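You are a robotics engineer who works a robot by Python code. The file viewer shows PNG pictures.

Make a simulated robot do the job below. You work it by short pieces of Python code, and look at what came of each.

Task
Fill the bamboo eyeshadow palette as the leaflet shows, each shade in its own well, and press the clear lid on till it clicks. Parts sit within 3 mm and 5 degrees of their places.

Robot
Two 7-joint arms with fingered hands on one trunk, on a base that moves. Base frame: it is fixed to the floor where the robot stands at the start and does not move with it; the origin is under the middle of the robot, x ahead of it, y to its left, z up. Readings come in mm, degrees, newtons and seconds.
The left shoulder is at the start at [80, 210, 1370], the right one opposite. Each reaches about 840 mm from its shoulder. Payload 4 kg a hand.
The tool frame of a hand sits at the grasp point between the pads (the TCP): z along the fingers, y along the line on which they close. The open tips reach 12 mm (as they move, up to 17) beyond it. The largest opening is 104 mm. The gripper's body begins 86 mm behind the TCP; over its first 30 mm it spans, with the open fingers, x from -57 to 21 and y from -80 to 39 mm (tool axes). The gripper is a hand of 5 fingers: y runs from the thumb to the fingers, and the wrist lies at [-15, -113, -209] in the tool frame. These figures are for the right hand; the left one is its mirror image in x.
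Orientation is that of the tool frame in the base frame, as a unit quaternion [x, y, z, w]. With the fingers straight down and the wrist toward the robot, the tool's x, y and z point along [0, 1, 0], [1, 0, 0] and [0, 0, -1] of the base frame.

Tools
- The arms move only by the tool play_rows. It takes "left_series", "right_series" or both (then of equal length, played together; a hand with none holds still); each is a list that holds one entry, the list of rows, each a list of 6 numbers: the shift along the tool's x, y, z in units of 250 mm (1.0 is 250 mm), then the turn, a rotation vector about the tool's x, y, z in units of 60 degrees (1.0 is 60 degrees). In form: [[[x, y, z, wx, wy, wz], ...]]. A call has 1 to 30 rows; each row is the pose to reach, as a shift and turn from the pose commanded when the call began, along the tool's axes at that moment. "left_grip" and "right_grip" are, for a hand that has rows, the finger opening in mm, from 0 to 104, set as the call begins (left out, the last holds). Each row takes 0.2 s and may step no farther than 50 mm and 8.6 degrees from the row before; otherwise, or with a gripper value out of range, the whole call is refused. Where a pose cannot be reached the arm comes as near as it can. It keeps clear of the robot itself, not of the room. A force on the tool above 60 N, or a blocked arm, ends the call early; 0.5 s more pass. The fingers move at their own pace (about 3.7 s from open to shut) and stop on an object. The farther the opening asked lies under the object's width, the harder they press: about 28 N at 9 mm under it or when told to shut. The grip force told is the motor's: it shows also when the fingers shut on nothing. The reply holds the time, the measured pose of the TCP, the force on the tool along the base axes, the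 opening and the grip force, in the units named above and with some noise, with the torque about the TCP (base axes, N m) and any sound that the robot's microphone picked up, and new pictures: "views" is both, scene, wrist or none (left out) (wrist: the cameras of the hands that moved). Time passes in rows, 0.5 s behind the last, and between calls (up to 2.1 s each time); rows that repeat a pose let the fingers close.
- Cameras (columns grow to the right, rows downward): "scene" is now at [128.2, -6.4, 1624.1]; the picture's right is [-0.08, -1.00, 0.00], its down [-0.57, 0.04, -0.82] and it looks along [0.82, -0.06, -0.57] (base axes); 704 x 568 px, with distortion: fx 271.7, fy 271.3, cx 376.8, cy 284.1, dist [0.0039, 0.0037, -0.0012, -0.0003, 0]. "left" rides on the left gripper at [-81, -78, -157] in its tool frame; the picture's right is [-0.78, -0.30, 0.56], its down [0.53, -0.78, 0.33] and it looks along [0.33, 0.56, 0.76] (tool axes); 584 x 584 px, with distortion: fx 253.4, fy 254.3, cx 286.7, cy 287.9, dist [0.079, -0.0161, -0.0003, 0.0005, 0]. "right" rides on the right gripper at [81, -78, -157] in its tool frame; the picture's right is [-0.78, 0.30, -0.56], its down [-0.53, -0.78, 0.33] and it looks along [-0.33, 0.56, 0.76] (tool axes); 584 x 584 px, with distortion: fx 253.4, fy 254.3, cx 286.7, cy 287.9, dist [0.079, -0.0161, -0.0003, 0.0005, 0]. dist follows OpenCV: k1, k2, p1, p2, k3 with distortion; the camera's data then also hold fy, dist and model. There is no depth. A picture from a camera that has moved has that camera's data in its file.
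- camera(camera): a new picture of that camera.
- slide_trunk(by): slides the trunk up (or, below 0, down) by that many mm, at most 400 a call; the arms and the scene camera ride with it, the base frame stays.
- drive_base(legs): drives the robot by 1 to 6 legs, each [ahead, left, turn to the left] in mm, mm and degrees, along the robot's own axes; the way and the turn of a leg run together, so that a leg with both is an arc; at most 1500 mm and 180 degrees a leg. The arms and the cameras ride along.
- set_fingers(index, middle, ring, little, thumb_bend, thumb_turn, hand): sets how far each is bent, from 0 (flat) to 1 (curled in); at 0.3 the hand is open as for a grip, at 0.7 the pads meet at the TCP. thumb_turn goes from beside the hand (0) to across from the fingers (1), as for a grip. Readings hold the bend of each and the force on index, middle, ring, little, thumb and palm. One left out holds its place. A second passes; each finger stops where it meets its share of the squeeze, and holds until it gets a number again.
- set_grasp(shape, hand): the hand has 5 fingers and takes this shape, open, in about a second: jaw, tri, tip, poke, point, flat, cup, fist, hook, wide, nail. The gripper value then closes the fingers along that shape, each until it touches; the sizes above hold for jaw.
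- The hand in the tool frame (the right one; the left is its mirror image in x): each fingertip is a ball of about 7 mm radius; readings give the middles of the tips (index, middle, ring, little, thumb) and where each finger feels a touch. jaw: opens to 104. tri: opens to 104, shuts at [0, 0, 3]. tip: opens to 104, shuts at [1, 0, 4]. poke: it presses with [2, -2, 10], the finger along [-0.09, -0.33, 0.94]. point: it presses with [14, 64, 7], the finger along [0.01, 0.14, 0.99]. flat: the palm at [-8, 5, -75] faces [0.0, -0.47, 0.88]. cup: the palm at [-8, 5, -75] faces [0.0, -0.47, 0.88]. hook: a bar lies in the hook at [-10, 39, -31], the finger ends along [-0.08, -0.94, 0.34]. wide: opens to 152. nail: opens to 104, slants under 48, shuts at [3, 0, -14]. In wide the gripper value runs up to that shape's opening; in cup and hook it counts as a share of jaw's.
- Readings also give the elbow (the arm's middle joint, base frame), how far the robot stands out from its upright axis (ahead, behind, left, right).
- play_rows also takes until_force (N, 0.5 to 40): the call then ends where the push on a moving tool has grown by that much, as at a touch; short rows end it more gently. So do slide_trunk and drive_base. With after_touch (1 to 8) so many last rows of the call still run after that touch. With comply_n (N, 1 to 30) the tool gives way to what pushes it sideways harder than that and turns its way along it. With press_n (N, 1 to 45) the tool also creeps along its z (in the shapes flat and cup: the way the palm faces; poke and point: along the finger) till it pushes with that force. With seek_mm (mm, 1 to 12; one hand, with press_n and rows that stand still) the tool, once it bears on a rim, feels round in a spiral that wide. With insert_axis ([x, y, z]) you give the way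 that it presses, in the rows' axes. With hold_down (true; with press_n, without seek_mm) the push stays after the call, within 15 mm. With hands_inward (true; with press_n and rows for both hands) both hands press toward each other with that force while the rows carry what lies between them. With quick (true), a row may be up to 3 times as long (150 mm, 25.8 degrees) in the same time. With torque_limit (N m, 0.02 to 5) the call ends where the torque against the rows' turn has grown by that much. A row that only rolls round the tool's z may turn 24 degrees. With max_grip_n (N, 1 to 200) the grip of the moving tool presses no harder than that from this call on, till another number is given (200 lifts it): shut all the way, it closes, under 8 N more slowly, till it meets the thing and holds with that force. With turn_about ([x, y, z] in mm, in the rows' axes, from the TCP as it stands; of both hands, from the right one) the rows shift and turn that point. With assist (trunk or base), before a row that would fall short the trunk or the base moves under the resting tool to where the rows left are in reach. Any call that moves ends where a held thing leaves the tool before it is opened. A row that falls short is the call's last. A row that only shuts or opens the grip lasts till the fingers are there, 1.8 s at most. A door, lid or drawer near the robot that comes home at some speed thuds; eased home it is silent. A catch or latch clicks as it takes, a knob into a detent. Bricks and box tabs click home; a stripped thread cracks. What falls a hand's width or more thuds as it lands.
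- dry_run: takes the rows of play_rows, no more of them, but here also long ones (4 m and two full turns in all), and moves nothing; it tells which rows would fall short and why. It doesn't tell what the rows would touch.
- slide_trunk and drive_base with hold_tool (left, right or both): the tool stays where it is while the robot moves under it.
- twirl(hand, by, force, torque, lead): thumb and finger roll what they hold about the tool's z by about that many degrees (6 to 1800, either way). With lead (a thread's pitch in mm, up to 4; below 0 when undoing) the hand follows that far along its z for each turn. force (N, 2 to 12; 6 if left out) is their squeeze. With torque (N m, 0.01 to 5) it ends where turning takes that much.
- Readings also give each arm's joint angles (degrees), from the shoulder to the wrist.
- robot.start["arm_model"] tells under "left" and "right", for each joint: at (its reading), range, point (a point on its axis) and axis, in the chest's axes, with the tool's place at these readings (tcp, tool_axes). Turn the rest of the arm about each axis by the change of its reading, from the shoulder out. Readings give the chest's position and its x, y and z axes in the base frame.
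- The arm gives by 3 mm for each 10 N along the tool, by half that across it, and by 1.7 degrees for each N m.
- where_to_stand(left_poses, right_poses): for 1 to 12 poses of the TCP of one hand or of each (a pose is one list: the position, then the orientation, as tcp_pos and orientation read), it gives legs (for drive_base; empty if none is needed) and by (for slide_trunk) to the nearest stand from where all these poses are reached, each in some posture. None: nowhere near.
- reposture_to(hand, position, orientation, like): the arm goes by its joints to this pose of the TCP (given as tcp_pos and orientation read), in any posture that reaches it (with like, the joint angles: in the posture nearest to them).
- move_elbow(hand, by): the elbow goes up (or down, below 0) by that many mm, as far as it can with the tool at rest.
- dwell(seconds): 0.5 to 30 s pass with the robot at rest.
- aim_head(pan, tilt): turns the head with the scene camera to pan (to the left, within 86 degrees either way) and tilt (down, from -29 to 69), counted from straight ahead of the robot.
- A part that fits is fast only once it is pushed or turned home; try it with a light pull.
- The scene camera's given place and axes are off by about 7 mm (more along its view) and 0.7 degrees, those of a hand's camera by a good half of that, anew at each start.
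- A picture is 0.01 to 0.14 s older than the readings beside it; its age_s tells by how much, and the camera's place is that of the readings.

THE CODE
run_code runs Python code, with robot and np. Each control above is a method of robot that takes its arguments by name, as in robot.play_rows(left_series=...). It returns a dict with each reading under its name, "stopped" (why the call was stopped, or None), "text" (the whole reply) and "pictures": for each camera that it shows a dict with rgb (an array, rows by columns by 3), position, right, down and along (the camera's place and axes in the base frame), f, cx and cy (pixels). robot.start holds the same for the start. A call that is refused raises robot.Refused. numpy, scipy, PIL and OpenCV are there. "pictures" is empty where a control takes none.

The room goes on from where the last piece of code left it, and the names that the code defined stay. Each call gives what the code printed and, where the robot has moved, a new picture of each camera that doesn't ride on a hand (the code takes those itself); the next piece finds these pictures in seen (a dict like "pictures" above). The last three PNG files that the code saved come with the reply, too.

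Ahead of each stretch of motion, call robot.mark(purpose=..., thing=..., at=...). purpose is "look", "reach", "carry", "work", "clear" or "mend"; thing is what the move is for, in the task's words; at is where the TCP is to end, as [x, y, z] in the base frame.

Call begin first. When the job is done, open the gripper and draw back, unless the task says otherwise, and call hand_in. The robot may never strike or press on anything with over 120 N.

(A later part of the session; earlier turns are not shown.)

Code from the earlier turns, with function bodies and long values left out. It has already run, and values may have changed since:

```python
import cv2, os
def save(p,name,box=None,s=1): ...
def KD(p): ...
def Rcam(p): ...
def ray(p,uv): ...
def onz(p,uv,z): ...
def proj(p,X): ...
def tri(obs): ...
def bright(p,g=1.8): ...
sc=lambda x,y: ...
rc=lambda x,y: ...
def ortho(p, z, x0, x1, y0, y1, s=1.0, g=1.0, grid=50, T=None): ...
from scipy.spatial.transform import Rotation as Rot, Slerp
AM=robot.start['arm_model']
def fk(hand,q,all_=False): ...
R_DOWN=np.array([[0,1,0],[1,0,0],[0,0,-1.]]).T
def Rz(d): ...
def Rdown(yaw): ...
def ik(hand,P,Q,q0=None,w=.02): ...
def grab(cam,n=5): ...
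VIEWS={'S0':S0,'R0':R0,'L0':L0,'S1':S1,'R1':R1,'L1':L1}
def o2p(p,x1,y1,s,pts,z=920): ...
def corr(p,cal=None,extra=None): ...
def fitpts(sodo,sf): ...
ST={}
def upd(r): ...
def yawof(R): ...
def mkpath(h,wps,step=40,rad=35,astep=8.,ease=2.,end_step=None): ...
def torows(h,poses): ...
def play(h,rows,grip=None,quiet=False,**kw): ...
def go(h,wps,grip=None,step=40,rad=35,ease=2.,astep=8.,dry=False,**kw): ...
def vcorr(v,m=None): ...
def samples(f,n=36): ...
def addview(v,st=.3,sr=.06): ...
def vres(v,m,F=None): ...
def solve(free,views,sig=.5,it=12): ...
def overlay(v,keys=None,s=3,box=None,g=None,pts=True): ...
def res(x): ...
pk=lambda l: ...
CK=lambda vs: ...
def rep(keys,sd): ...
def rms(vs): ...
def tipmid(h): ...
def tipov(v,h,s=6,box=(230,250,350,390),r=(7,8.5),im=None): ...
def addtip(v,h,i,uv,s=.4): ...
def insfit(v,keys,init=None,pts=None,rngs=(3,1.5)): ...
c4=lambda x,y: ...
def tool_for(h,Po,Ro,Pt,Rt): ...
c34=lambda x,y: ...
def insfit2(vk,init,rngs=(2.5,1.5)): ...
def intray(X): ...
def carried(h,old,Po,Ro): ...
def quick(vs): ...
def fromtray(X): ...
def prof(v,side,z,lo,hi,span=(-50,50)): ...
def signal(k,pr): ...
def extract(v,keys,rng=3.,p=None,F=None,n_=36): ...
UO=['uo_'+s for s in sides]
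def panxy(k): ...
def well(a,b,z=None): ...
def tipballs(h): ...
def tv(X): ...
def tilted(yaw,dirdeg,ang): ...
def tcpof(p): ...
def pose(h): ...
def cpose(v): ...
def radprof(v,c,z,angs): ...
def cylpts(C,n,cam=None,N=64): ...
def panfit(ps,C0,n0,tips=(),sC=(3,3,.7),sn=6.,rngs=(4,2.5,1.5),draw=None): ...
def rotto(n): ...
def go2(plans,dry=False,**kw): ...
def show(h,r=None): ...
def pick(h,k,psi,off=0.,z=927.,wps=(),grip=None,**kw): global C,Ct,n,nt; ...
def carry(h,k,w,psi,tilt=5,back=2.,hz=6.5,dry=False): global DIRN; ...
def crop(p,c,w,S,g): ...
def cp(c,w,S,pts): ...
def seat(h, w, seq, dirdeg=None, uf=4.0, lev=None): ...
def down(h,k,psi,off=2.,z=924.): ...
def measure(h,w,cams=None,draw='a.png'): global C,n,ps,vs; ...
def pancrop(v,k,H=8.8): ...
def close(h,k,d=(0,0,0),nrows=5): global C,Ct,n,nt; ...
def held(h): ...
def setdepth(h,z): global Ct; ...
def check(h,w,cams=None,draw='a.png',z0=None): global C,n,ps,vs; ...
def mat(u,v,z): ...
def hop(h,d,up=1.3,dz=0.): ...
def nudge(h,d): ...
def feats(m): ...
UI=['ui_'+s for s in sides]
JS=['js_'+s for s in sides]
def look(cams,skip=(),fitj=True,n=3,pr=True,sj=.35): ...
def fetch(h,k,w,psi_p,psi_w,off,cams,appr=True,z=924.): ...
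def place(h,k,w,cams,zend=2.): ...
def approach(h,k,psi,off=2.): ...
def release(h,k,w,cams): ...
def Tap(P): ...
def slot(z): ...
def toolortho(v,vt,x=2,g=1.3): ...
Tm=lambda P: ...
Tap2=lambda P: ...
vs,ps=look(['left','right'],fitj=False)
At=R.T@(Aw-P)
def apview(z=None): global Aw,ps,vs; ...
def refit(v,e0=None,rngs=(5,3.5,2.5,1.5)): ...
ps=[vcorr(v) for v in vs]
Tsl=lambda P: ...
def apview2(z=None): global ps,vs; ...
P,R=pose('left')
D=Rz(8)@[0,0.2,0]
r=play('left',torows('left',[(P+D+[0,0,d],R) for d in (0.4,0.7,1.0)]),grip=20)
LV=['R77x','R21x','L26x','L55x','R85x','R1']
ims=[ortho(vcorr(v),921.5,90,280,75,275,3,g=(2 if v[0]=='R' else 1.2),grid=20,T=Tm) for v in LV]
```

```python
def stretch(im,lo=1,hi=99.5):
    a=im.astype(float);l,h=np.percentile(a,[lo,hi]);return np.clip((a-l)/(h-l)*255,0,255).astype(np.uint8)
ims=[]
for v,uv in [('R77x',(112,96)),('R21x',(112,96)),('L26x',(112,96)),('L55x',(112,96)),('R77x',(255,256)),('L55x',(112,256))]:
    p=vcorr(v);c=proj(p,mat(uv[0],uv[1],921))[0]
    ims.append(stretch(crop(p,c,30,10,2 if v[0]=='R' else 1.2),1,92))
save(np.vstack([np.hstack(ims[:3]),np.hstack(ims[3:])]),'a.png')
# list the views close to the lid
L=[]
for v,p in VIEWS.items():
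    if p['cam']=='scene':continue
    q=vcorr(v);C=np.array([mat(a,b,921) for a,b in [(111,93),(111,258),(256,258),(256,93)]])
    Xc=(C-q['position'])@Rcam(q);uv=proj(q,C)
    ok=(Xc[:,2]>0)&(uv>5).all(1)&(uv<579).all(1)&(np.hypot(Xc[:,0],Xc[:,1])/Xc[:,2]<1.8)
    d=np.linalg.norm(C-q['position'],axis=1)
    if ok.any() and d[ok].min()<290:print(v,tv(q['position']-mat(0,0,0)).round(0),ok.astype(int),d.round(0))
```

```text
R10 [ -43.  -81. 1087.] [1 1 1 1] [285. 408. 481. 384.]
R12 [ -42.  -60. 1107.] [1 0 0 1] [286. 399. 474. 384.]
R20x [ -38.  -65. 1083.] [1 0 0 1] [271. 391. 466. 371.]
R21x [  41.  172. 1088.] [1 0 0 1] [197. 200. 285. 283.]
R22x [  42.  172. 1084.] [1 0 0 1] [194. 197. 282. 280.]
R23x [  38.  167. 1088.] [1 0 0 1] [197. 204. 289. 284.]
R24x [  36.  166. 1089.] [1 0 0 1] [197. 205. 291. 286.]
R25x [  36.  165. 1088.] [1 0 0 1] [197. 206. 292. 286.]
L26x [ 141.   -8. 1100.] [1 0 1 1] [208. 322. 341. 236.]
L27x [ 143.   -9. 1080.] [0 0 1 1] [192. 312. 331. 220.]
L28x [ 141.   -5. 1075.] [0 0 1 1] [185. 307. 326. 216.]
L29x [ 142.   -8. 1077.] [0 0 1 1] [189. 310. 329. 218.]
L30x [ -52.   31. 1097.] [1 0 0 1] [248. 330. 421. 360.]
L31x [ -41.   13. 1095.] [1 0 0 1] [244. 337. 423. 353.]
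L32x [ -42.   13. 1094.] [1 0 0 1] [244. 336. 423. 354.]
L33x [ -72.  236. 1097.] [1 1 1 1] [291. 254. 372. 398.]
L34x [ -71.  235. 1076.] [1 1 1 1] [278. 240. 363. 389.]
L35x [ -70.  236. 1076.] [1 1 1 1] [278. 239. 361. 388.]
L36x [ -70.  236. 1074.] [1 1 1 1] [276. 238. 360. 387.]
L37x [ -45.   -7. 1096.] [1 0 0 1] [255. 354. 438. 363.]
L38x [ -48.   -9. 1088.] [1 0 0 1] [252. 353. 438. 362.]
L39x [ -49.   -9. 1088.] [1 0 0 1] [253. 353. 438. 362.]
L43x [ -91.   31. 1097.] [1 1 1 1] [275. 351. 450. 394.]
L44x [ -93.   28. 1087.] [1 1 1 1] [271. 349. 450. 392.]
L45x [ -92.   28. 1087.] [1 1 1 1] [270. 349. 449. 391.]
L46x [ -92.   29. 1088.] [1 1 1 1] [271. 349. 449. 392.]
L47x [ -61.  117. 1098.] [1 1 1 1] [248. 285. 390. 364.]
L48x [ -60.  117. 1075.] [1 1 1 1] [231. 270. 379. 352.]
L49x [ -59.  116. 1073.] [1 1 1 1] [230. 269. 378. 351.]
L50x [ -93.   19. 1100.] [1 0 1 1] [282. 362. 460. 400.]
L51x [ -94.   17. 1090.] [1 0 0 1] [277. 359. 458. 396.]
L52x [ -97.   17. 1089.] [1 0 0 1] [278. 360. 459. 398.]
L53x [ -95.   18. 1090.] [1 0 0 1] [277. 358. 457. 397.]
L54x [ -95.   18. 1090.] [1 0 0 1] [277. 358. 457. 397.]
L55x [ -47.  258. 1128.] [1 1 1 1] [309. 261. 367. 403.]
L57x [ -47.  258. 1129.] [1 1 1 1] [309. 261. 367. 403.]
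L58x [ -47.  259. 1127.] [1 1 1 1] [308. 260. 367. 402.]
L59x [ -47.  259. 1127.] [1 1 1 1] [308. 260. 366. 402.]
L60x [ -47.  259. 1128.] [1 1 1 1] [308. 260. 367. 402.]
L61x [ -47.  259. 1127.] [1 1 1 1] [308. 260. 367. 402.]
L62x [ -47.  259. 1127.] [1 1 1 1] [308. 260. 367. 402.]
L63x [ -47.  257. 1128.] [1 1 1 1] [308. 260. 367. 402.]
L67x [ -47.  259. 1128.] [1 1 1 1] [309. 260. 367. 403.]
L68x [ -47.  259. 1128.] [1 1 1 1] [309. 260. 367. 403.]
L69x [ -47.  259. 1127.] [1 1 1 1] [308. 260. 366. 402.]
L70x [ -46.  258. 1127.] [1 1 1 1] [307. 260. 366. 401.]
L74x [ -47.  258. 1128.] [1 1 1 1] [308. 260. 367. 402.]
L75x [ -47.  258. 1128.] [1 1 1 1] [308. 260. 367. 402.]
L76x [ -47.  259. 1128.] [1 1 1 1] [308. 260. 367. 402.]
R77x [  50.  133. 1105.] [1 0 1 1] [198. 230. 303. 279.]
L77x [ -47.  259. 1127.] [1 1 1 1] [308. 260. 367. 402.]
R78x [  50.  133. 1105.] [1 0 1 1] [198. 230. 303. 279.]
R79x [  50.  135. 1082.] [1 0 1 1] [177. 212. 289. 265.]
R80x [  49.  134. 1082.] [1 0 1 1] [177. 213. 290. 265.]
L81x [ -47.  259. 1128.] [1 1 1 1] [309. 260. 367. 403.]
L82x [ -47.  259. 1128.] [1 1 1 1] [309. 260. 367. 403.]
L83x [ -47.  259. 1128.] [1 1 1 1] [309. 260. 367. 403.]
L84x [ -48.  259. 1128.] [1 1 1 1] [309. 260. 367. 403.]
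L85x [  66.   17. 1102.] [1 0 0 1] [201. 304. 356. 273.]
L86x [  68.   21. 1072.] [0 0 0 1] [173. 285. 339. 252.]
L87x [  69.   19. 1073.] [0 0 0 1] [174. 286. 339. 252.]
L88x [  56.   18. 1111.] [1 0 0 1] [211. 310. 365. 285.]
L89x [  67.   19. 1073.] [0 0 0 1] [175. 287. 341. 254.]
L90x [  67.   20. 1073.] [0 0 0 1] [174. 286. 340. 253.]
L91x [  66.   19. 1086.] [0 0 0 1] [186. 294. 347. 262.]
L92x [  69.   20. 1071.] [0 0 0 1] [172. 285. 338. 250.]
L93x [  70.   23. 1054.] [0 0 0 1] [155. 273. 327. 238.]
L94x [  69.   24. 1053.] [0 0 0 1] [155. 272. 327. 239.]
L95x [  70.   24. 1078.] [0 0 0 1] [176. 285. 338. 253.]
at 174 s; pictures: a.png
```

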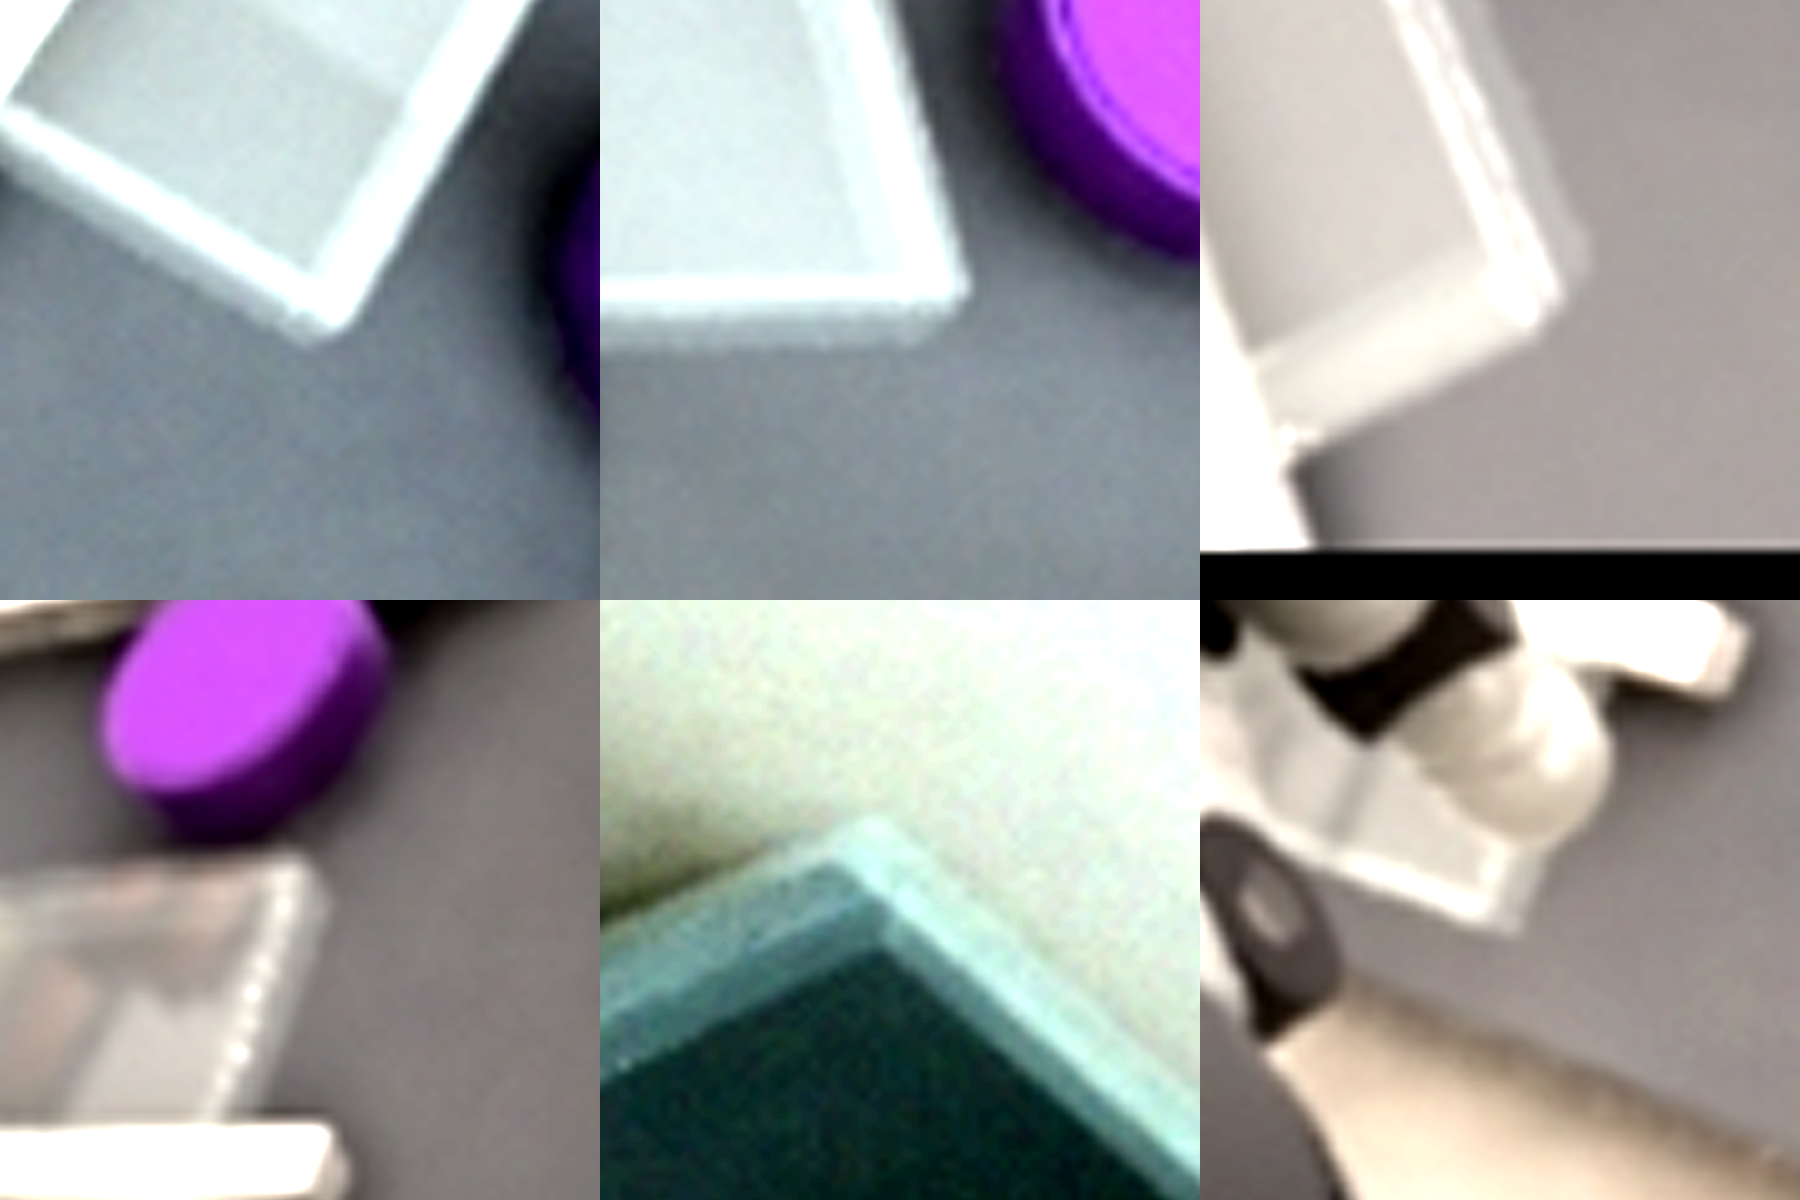

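```python
def prof(p,edge,rng,along,z=921.5,T=None):
    T=T or Tm
    if edge=='u':
        im=orthof(p,z,rng[0],rng[1],along[0],along[1],8,T);y=im.mean(1)[::-1]
    else:
        im=orthof(p,z,along[0],along[1],rng[0],rng[1],8,T);y=im.mean(0)[::-1]
    return rng[0]+(np.arange(len(y))+.5)/8,y
def orthof(p,z,x0,x1,y0,y1,s,T):
    H=int((x1-x0)*s);W=int((y1-y0)*s)
    X,Y=np.meshgrid(x1-(np.arange(H)+.5)/s,y1-(np.arange(W)+.5)/s,indexing='ij')
    uv=proj(p,T(np.c_[X.ravel(),Y.ravel(),np.full(X.size,z)])).reshape(H,W,2).astype(np.float32)
    src=(p['rgbf'] if 'rgbf' in p else p['rgb']).astype(np.float32).mean(2)
    return cv2.remap(src,uv[...,0],uv[...,1],cv2.INTER_CUBIC)
def plot(x,y,title,W=600,H=220):
    im=np.full((H,W,3),255,np.uint8);X=(x-x[0])/(x[-1]-x[0])*(W-1);Y=H-15-(y-y.min())/(np.ptp(y)+1e-6)*(H-35)
    for g in range(int(np.ceil(x[0])),int(x[-1])+1):
        c=int((g-x[0])/(x[-1]-x[0])*(W-1));cv2.line(im,(c,0),(c,H),(200,200,200) if g%2==0 else (235,235,235),1)
        if g%2==0:cv2.putText(im,str(g),(c-12,H-2),0,.38,(0,0,0),1)
    cv2.polylines(im,[np.c_[X,Y].astype(np.int32)],False,(200,0,0),1,cv2.LINE_AA);cv2.putText(im,title+' %d-%d'%(y.min(),y.max()),(3,13),0,.45,(0,0,200),1);cv2.rectangle(im,(0,0),(W-1,H-1),(0,0,0),1)
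    return im
jobs=[('R79x','u',(100,122),(170,200)),('R22x','u',(100,122),(100,116)),('L26x','u',(100,122),(100,108)),('R1','u',(100,122),(98,112)),('L48x','u',(100,122),(140,200)),('L35x','u',(100,122),(140,200)),
('R79x','v',(84,106),(160,190)),('R22x','v',(84,106),(150,170)),('L26x','v',(84,106),(155,180)),('R1','v',(84,106),(160,190)),('L93x','v',(84,106),(160,190)),('L48x','v',(84,106),(160,190)),
('R79x','u',(245,270),(145,195)),('R1','u',(245,270),(145,195)),('L48x','u',(245,270),(145,195)),
('R79x','v',(246,270),(190,240)),('L26x','v',(246,270),(160,210)),('L55x','v',(246,270),(116,135))]
ims=[]
for v,e,rg,al in jobs:
    p=vcorr(v);c=tv(p['position']-mat(0,0,0));k=(np.mean(rg)-c[0 if e=='u' else 1])/(c[2]-921.5)
    ims.append(plot(*prof(p,e,rg,al),'%s %s k=%.2f'%(v,e,k)))
save(np.vstack([np.hstack(ims[i:i+3]) for i in range(0,18,3)]),'a.png')
```

```text
at 174 s; pictures: a.png
```

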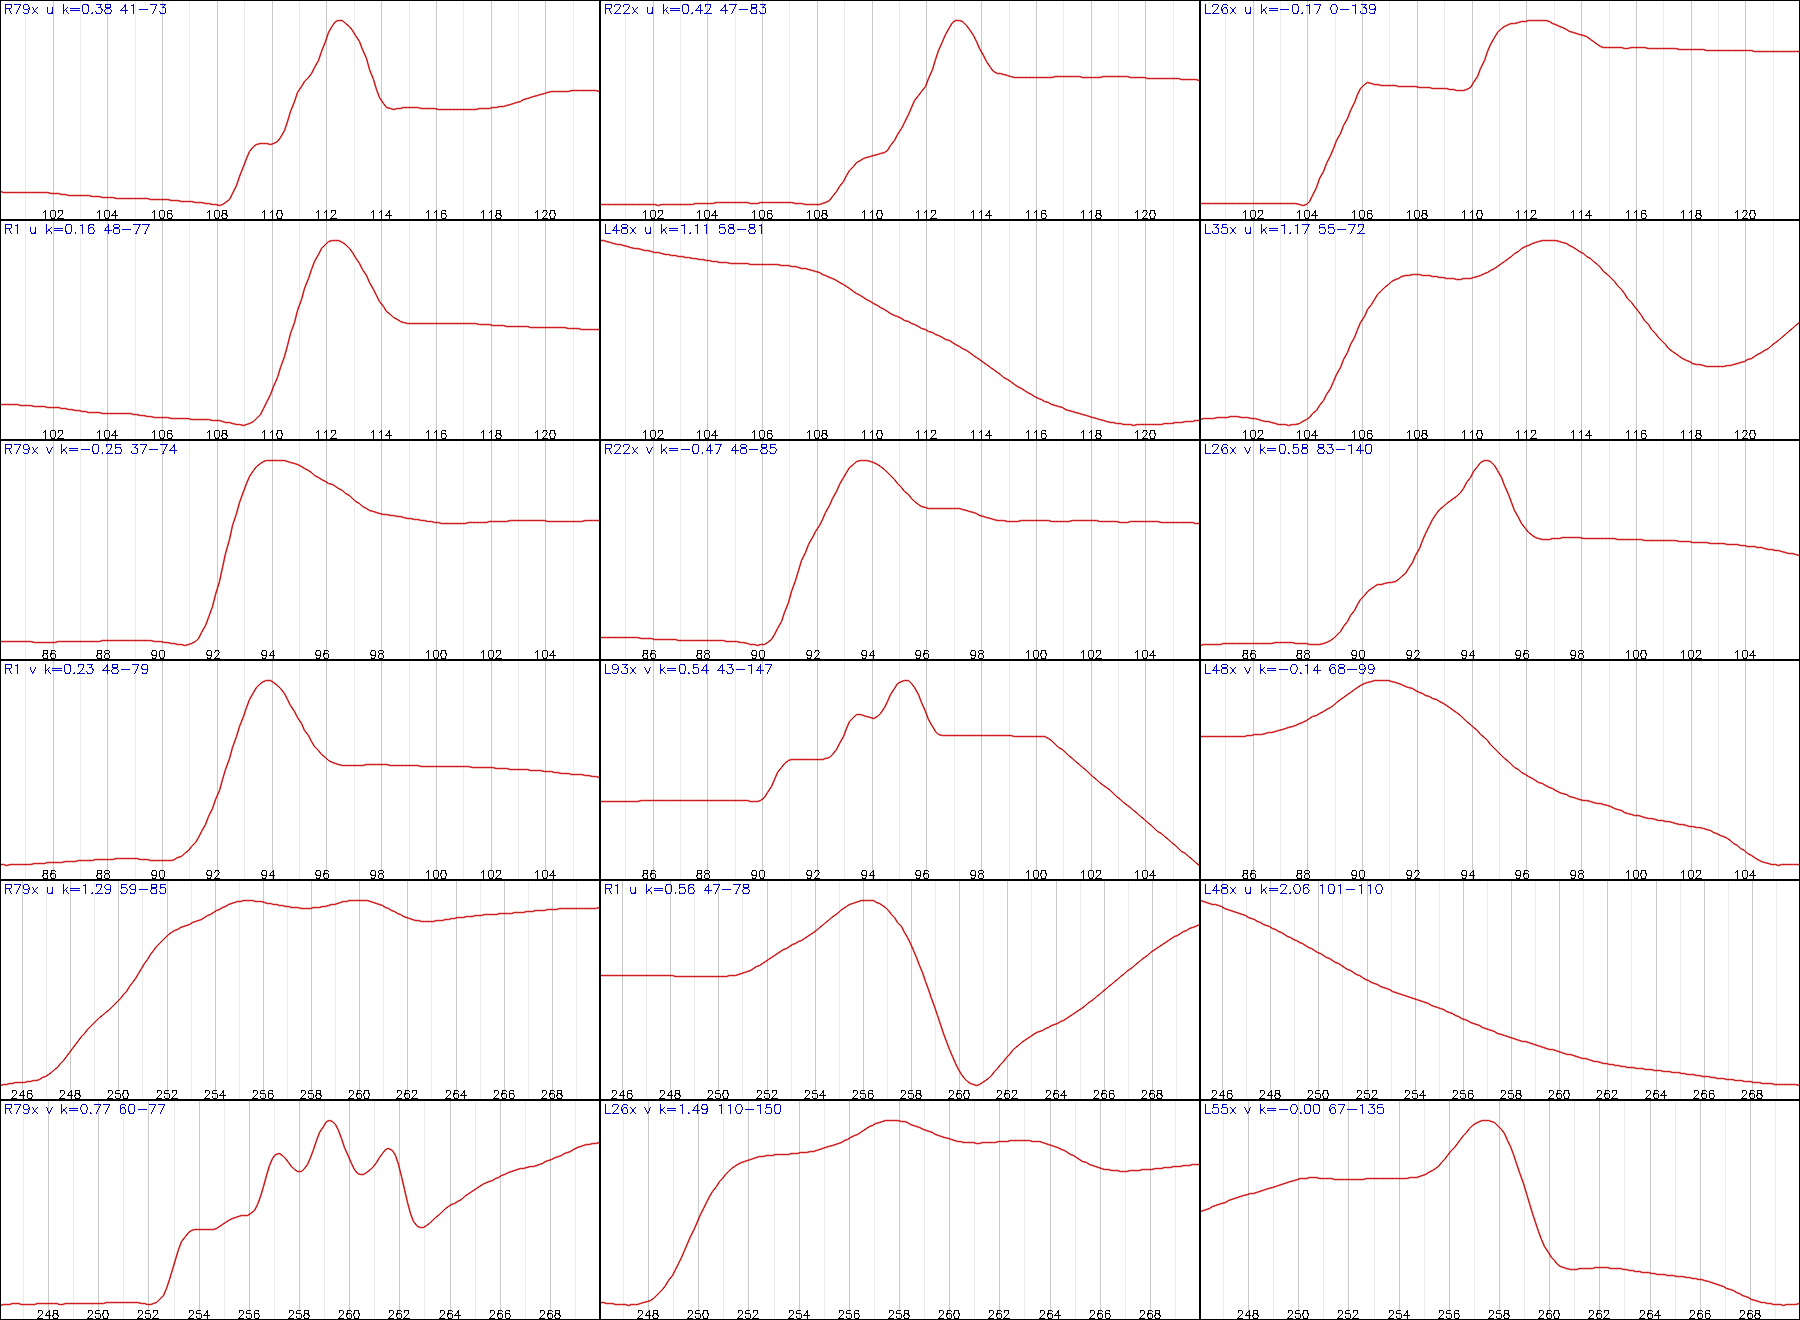

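```python
LU,LVv,LZ=183.7,176.0,921.5
def Rside(h,roll=25,yaw=8.1):
    s=1 if h=='right' else -1
    return Rz(yaw)@Rot.from_euler('x',s*roll,degrees=True).as_matrix()@R_DOWN
print(Rside('right').round(2),Rside('left').round(2))
CP=np.array(ST['chest position']);CA=np.array(ST['chest axes']).T
for h in('left','right'):
    print(h,AM[h]['range'])
    s=-1 if h=='right' else 1
    for roll in (15,25,35):
      for (u,v,z) in [(LU,LVv,925),(LU,LVv,955),(0,0,955),(0,0,925)]:
        P=mat(u,v+s*91,z);R=Rside(h,roll)
        q,e=ik(h,CA.T@(P-CP),CA.T@R,ST[h+'_joint angles'])
        print(roll,(u,v,z),q.round(0),round(e,2))
PL,RL=pose('left');PR,RR=pose('right')
print(tv(PL-mat(0,0,0)),tv(PR-mat(0,0,0)))
plans={'left':([(PL+[0,0,60],RL),(mat(LU-10,LVv+105,985),Rside('left')),(mat(LU,LVv+100,950),Rside('left'))],100,0,dict(step=40,rad=35)),
       'right':([(mat(60,-110,990),Rz(20)@Rside('right',15)),(mat(LU-5,LVv-110,975),Rside('right')),(mat(LU,LVv-100,950),Rside('right'))],None,6,dict(step=35,rad=60))}
print(go2(plans,dry=True))
```

```text
[[-0.13  0.99 -0.06]
 [ 0.9   0.14  0.42]
 [ 0.42  0.   -0.91]] [[-0.13  0.99  0.06]
 [ 0.9   0.14 -0.42]
 [-0.42  0.   -0.91]]
left [[-107.0, 107.0], [-66.0, 124.0], [-147.0, 147.0], [2.0, 147.0], [-164.0, 164.0], [-115.0, 115.0], [-172.0, 172.0]]
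15 (183.7, 176.0, 925) [ 18.  33.   1.  56.  26. -59. -21.] 0.01
15 (183.7, 176.0, 955) [ 17.  33.   1.  61.  25. -64. -18.] 0.01
15 (0, 0, 955) [  6.  -5. -14. 106.   7. -63.  12.] 0.02
15 (0, 0, 925) [  8.  -7. -15. 102.   7. -57.  10.] 0.02
25 (183.7, 176.0, 925) [ 21.  35.   2.  50.  37. -61. -26.] 0.01
25 (183.7, 176.0, 955) [ 21.  36.   3.  55.  35. -65. -22.] 0.0
25 (0, 0, 955) [ 10.  -6. -10. 105.  22. -61.   4.] 0.01
25 (0, 0, 925) [ 11.  -7. -11. 100.  23. -55.   1.] 0.01
35 (183.7, 176.0, 925) [ 24.  39.   3.  41.  47. -63. -31.] 0.01
35 (183.7, 176.0, 955) [ 24.  38.   4.  47.  45. -67. -26.] 0.01
35 (0, 0, 955) [ 13.  -7.  -6. 101.  37. -60.  -4.] 0.01
35 (0, 0, 925) [ 13.  -7.  -6.  96.  39. -56.  -8.] 0.01
right [[-107.0, 107.0], [-66.0, 124.0], [-147.0, 147.0], [2.0, 147.0], [-164.0, 164.0], [-115.0, 115.0], [-172.0, 172.0]]
15 (183.7, 176.0, 925) [-38.  44.  23.  41. -19. -44.  30.] 0.03
15 (183.7, 176.0, 955) [-39.  44.  22.  47. -18. -49.  29.] 0.03
15 (0, 0, 955) [-26.  -4.  11. 105.   3. -62.  20.] 0.02
15 (0, 0, 925) [-24.  -5.   9. 101.   4. -56.  20.] 0.02
25 (183.7, 176.0, 925) [-40.  42.  34.  44.  -8. -39.  18.] 0.03
25 (183.7, 176.0, 955) [-40.  41.  32.  50.  -8. -45.  19.] 0.03
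25 (0, 0, 955) [-20.  -6.  12. 104.  18. -58.  13.] 0.02
25 (0, 0, 925) [-19.  -7.  11.  99.  19. -52.  11.] 0.02
35 (183.7, 176.0, 925) [-39.  40.  40.  44.   8. -37.   4.] 0.02
35 (183.7, 176.0, 955) [-40.  40.  38.  51.   6. -42.   8.] 0.02
35 (0, 0, 955) [-16.  -7.  14. 101.  34. -56.   5.] 0.01
35 (0, 0, 925) [-15.  -8.  14.  96.  36. -51.   1.] 0.01
[  8.20505155 -62.29548097 919.86612859] [ -46.178408   -211.99587163  967.07821627]
({'left': 16, 'right': 19}, 'every row is in reach\nleft fingertips at the last pose, as now bent (base frame): [[886.0, 473.0, 964.0], [863.0, 495.0, 989.0], [856.0, 513.0, 991.0], [852.0, 526.0, 991.0], [852.0, 469.0, 965.0]]\nright fingertips at the last pose, as now bent (base frame): [[924.0, 275.0, 947.0], [899.0, 243.0, 990.0], [898.0, 224.0, 990.0], [899.0, 211.0, 992.0], [872.0, 268.0, 948.0]]')
at 174 s; pictures: scene
```

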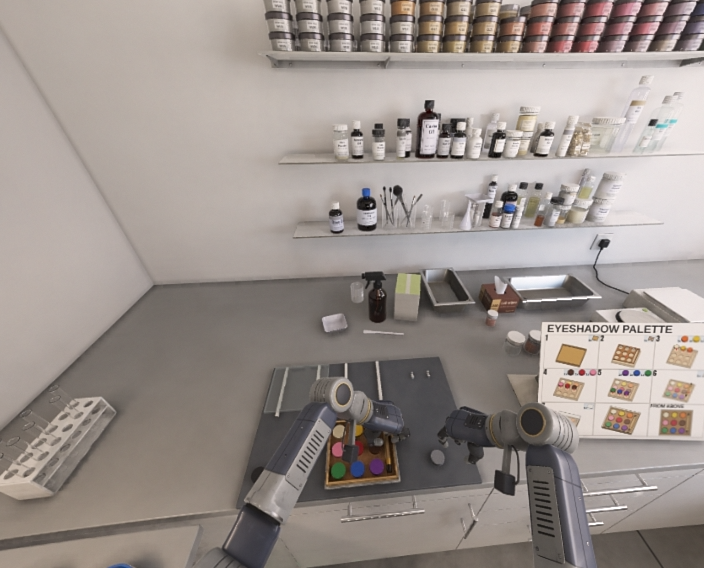

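```python
PL,RL=pose('left')
tg=mat(LU,LVv+101,945)
robot.mark(purpose='reach',thing='clear lid',at=tg.round(1).tolist())
r=go('left',[(PL+[0,0,65],RL),(mat(LU-15,LVv+95,985),Rside('left')),(tg,Rside('left'))],grip=100,step=42,rad=32)
print(ST['left_fingertips'])
vs,ps=look(['left','right','scene'],n=5,fitj=False)
save(np.hstack([bright(VIEWS[vs[0]],1.2),bright(VIEWS[vs[1]],2)]),'a.png',s=1.6)
save(overlay(vs[1],JS,7,(140,70,340,240),g=2,pts=False),'b.png')
save(np.hstack([ortho(ps[1],921,-85,85,-95,95,4,g=2,grid=0,T=Tm),ortho(ps[2],921,-85,85,-95,95,4,g=1.2,grid=0,T=Tm)]),'c.png')
```

```text
left t 177.8 P [869.4 468.1 941.3] yaw 8.1 z [ 0.057 -0.42  -0.906] F [0.8, 0.2, 0.5] w 93.5 gf 0.1 [0.0, 0.1, 0.0, 0.1, 0.1, 0.1] tips [0.5, 53.6, 3.6] [-0.2, -57.2, 2.5] stop 
[[0.5, 53.6, 3.6], [9.1, -2.5, -46.8], [24.5, -6.6, -55.9], [37.0, -8.9, -61.8], [-0.2, -57.2, 2.5]]
{'L101x': [0.0, 0.0, 0.0, 0.0, 0.0, 0.0], 'R101x': [0.06, 0.26, 0.29, 0.06, 0.01, -0.09], 'S101x': [0.45, 0.19, -0.67, -0.02, 0.03, 0.06]} {}
at 179 s; pictures: scene, a.png, b.png, c.png
```

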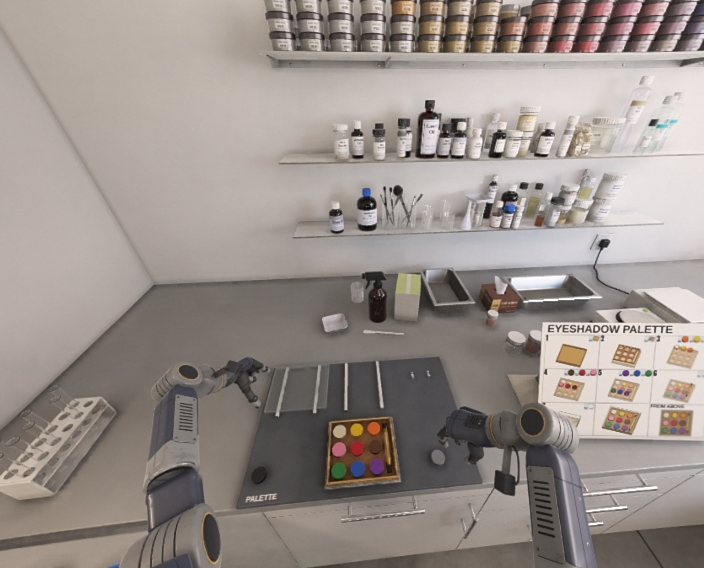

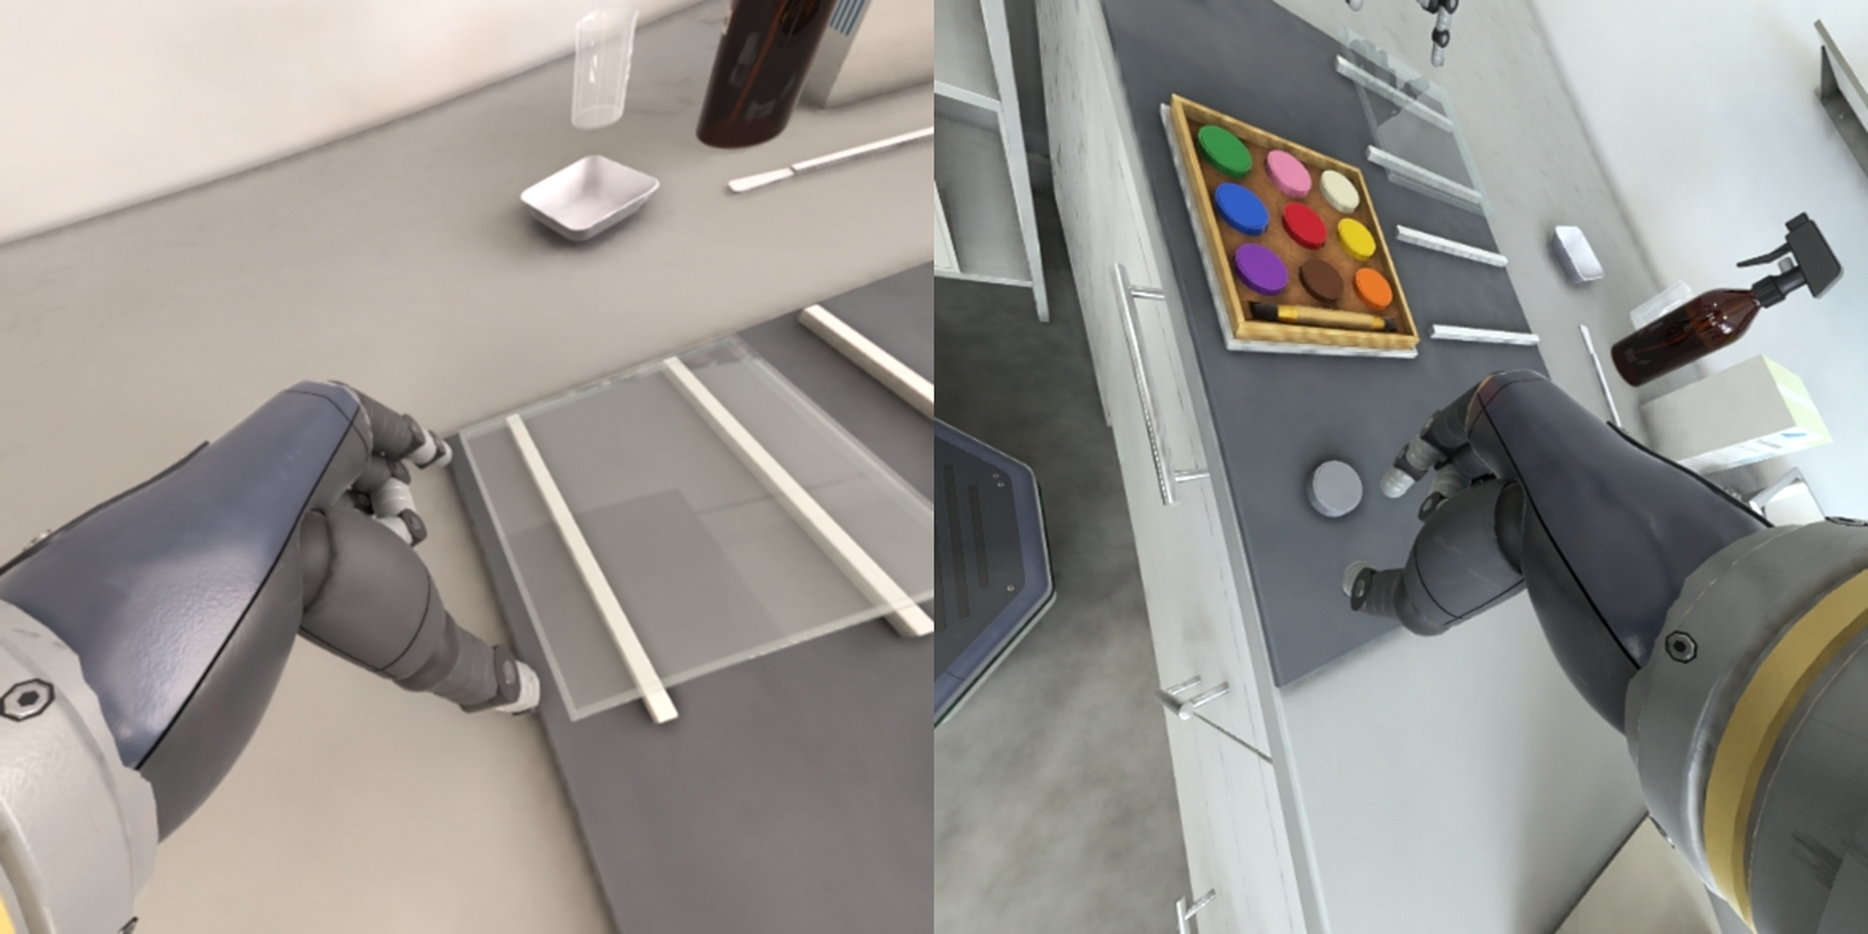

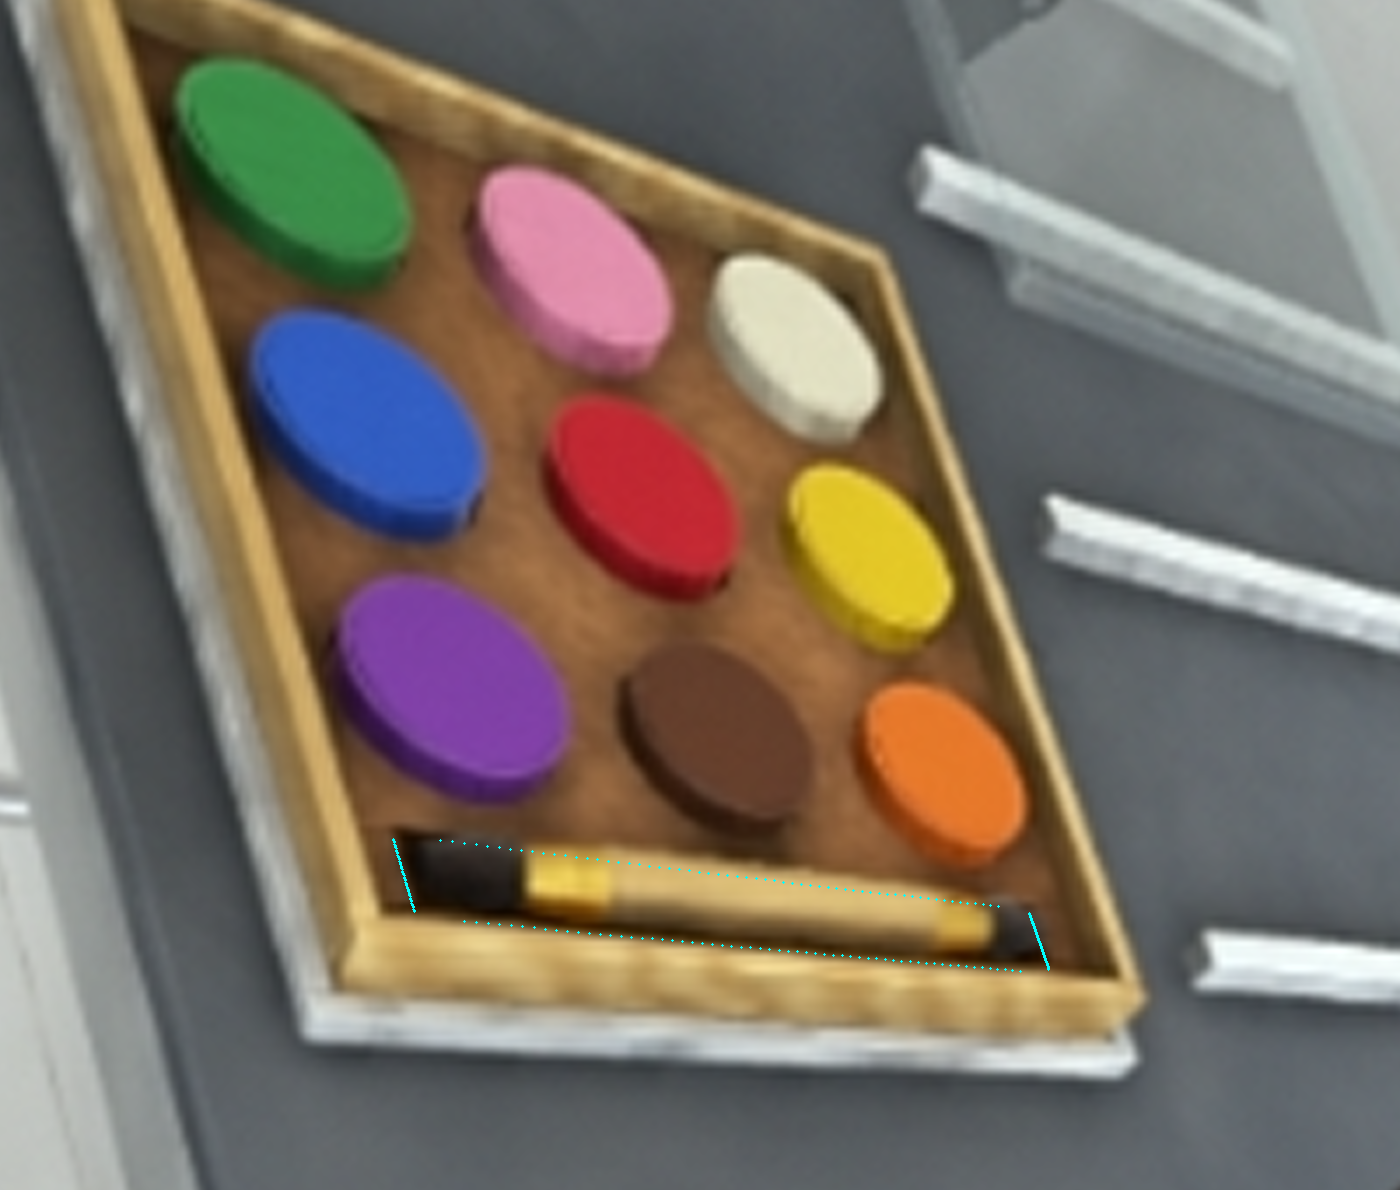

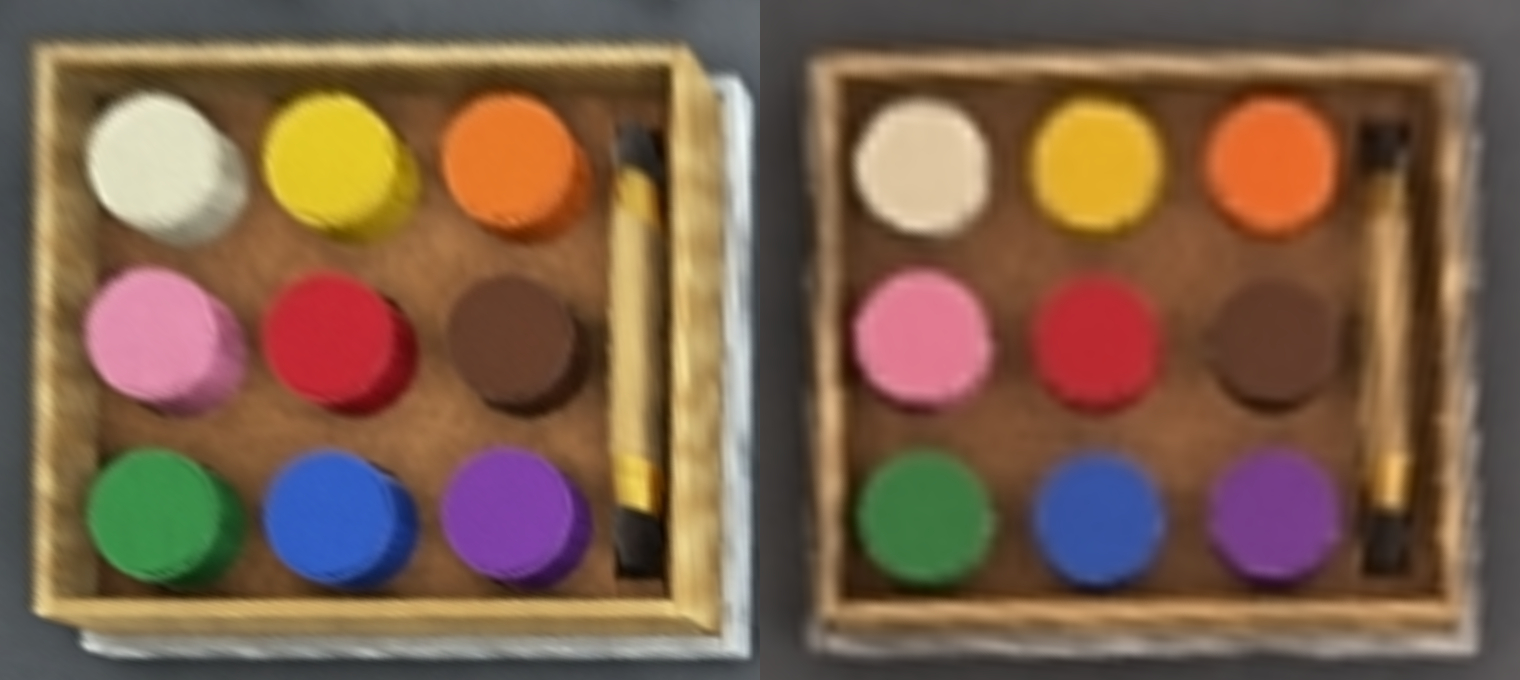

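```python
save(bright(VIEWS[vs[2]],1.0),'c.png',box=(535,315,704,445),s=6)
def tipsm(h):
    P,R=pose(h);T=np.array(ST[h+'_fingertips'])[[0,4]];return tv(P+T@R.T-mat(0,0,0))
def sidepose(h,gap,z,roll=25):
    s=-1 if h=='right' else 1
    T=np.array(ST[h+'_fingertips'])[[0,4]];d=T[0]-T[1];d/=np.linalg.norm(d)
    a=np.cross(d,[0,1,0]);C=Rot.from_rotvec(a).as_matrix()
    R=Rside(h,roll)@C
    return mat(LU,LVv+s*(83+7.5+gap),z)-R@T.mean(0),R
upd(robot.camera(camera='left'));print(ST['left_fingertips'],ST['right_fingertips'],tipsm('left'))
PLg,RLg=sidepose('left',7,924);PRg,RRg=sidepose('right',8,929)
print(PLg,PRg)
robot.mark(purpose='reach',thing='clear lid',at=PRg.round(1).tolist())
wR=[(mat(LU-10,LVv-105,968),RRg),(PRg,RRg)]
n=len(mkpath('right',wR,step=38,rad=30))
plans={'right':(wR,None,0,dict(step=38,rad=30)),'left':([(PLg,RLg)],None,n-5,dict(step=5))}
print(go2(plans,dry=True))
r=go2(plans)
print(tipsm('left').round(1),tipsm('right').round(1))
vs,ps=look(['left','right','scene'],n=5,fitj=False)
save(np.hstack([bright(VIEWS[vs[0]],1.2),bright(VIEWS[vs[1]],2)]),'a.png',s=1.6)
save(np.hstack([ortho(p,925.5,90,280,70,280,4,g=g,grid=20,T=Tm) for p,g in zip(ps[:2],(1.2,2))]),'b.png')
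```

```text
[[0.5, 53.6, 3.6], [9.1, -2.5, -46.8], [24.5, -6.6, -55.9], [37.0, -8.9, -61.8], [-0.2, -57.2, 2.5]] [[0.4, 26.6, 4.9], [-8.3, -4.2, -46.7], [-25.0, -7.1, -55.1], [-35.6, -7.4, -62.3], [0.7, -27.0, 2.6]] [[236.31571812 274.4730624  937.71460155]
 [125.52063601 274.0864931  939.33951562]]
[872.13732726 467.79245413 926.8484491 ] [898.16184265 270.25374752 932.17120577]
({'right': 13, 'left': 13}, 'every row is in reach\nleft fingertips at the last pose, as now bent (base frame): [[926.0, 474.0, 928.0], [865.0, 496.0, 970.0], [858.0, 513.0, 971.0], [855.0, 526.0, 971.0], [816.0, 460.0, 928.0]]\nright fingertips at the last pose, as now bent (base frame): [[924.0, 276.0, 931.0], [896.0, 243.0, 972.0], [896.0, 224.0, 972.0], [896.0, 211.0, 973.0], [872.0, 269.0, 929.0]]')
right t 185.1 P [898.8 271.7 934.7] yaw 7.5 z [-0.019  0.422 -0.907] F [0.2, 0.2, -0.9] w 36.8 gf 0.0 [0.0, 0.0, 0.1, 0.1, 0.0, 0.1] tips [0.4, 26.6, 4.9] [0.7, -27.0, 2.6] stop 
left t 185.1 P [872.2 468.4 927.9] yaw 8.1 z [ 0.071 -0.418 -0.906] F [0.0, 1.0, -0.2] w 93.5 gf 0.0 [0.1, 0.0, 0.1, 0.0, 0.0, 0.0] tips [0.5, 53.6, 3.6] [-0.2, -57.2, 2.5] stop 
[[239.1 274.3 925.2]
 [128.3 274.  925. ]] [[211.3  79.  931.4]
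 [157.6  78.8 931.5]]
{'L102x': [0.0, 0.0, 0.0, 0.0, 0.0, 0.0], 'R102x': [0.3, 0.04, -0.05, 0.0, -0.03, -0.0], 'S102x': [0.19, 0.04, -0.05, -0.05, 0.01, 0.05]} {}
at 187 s; pictures: scene, c.png, a.png, b.png
```

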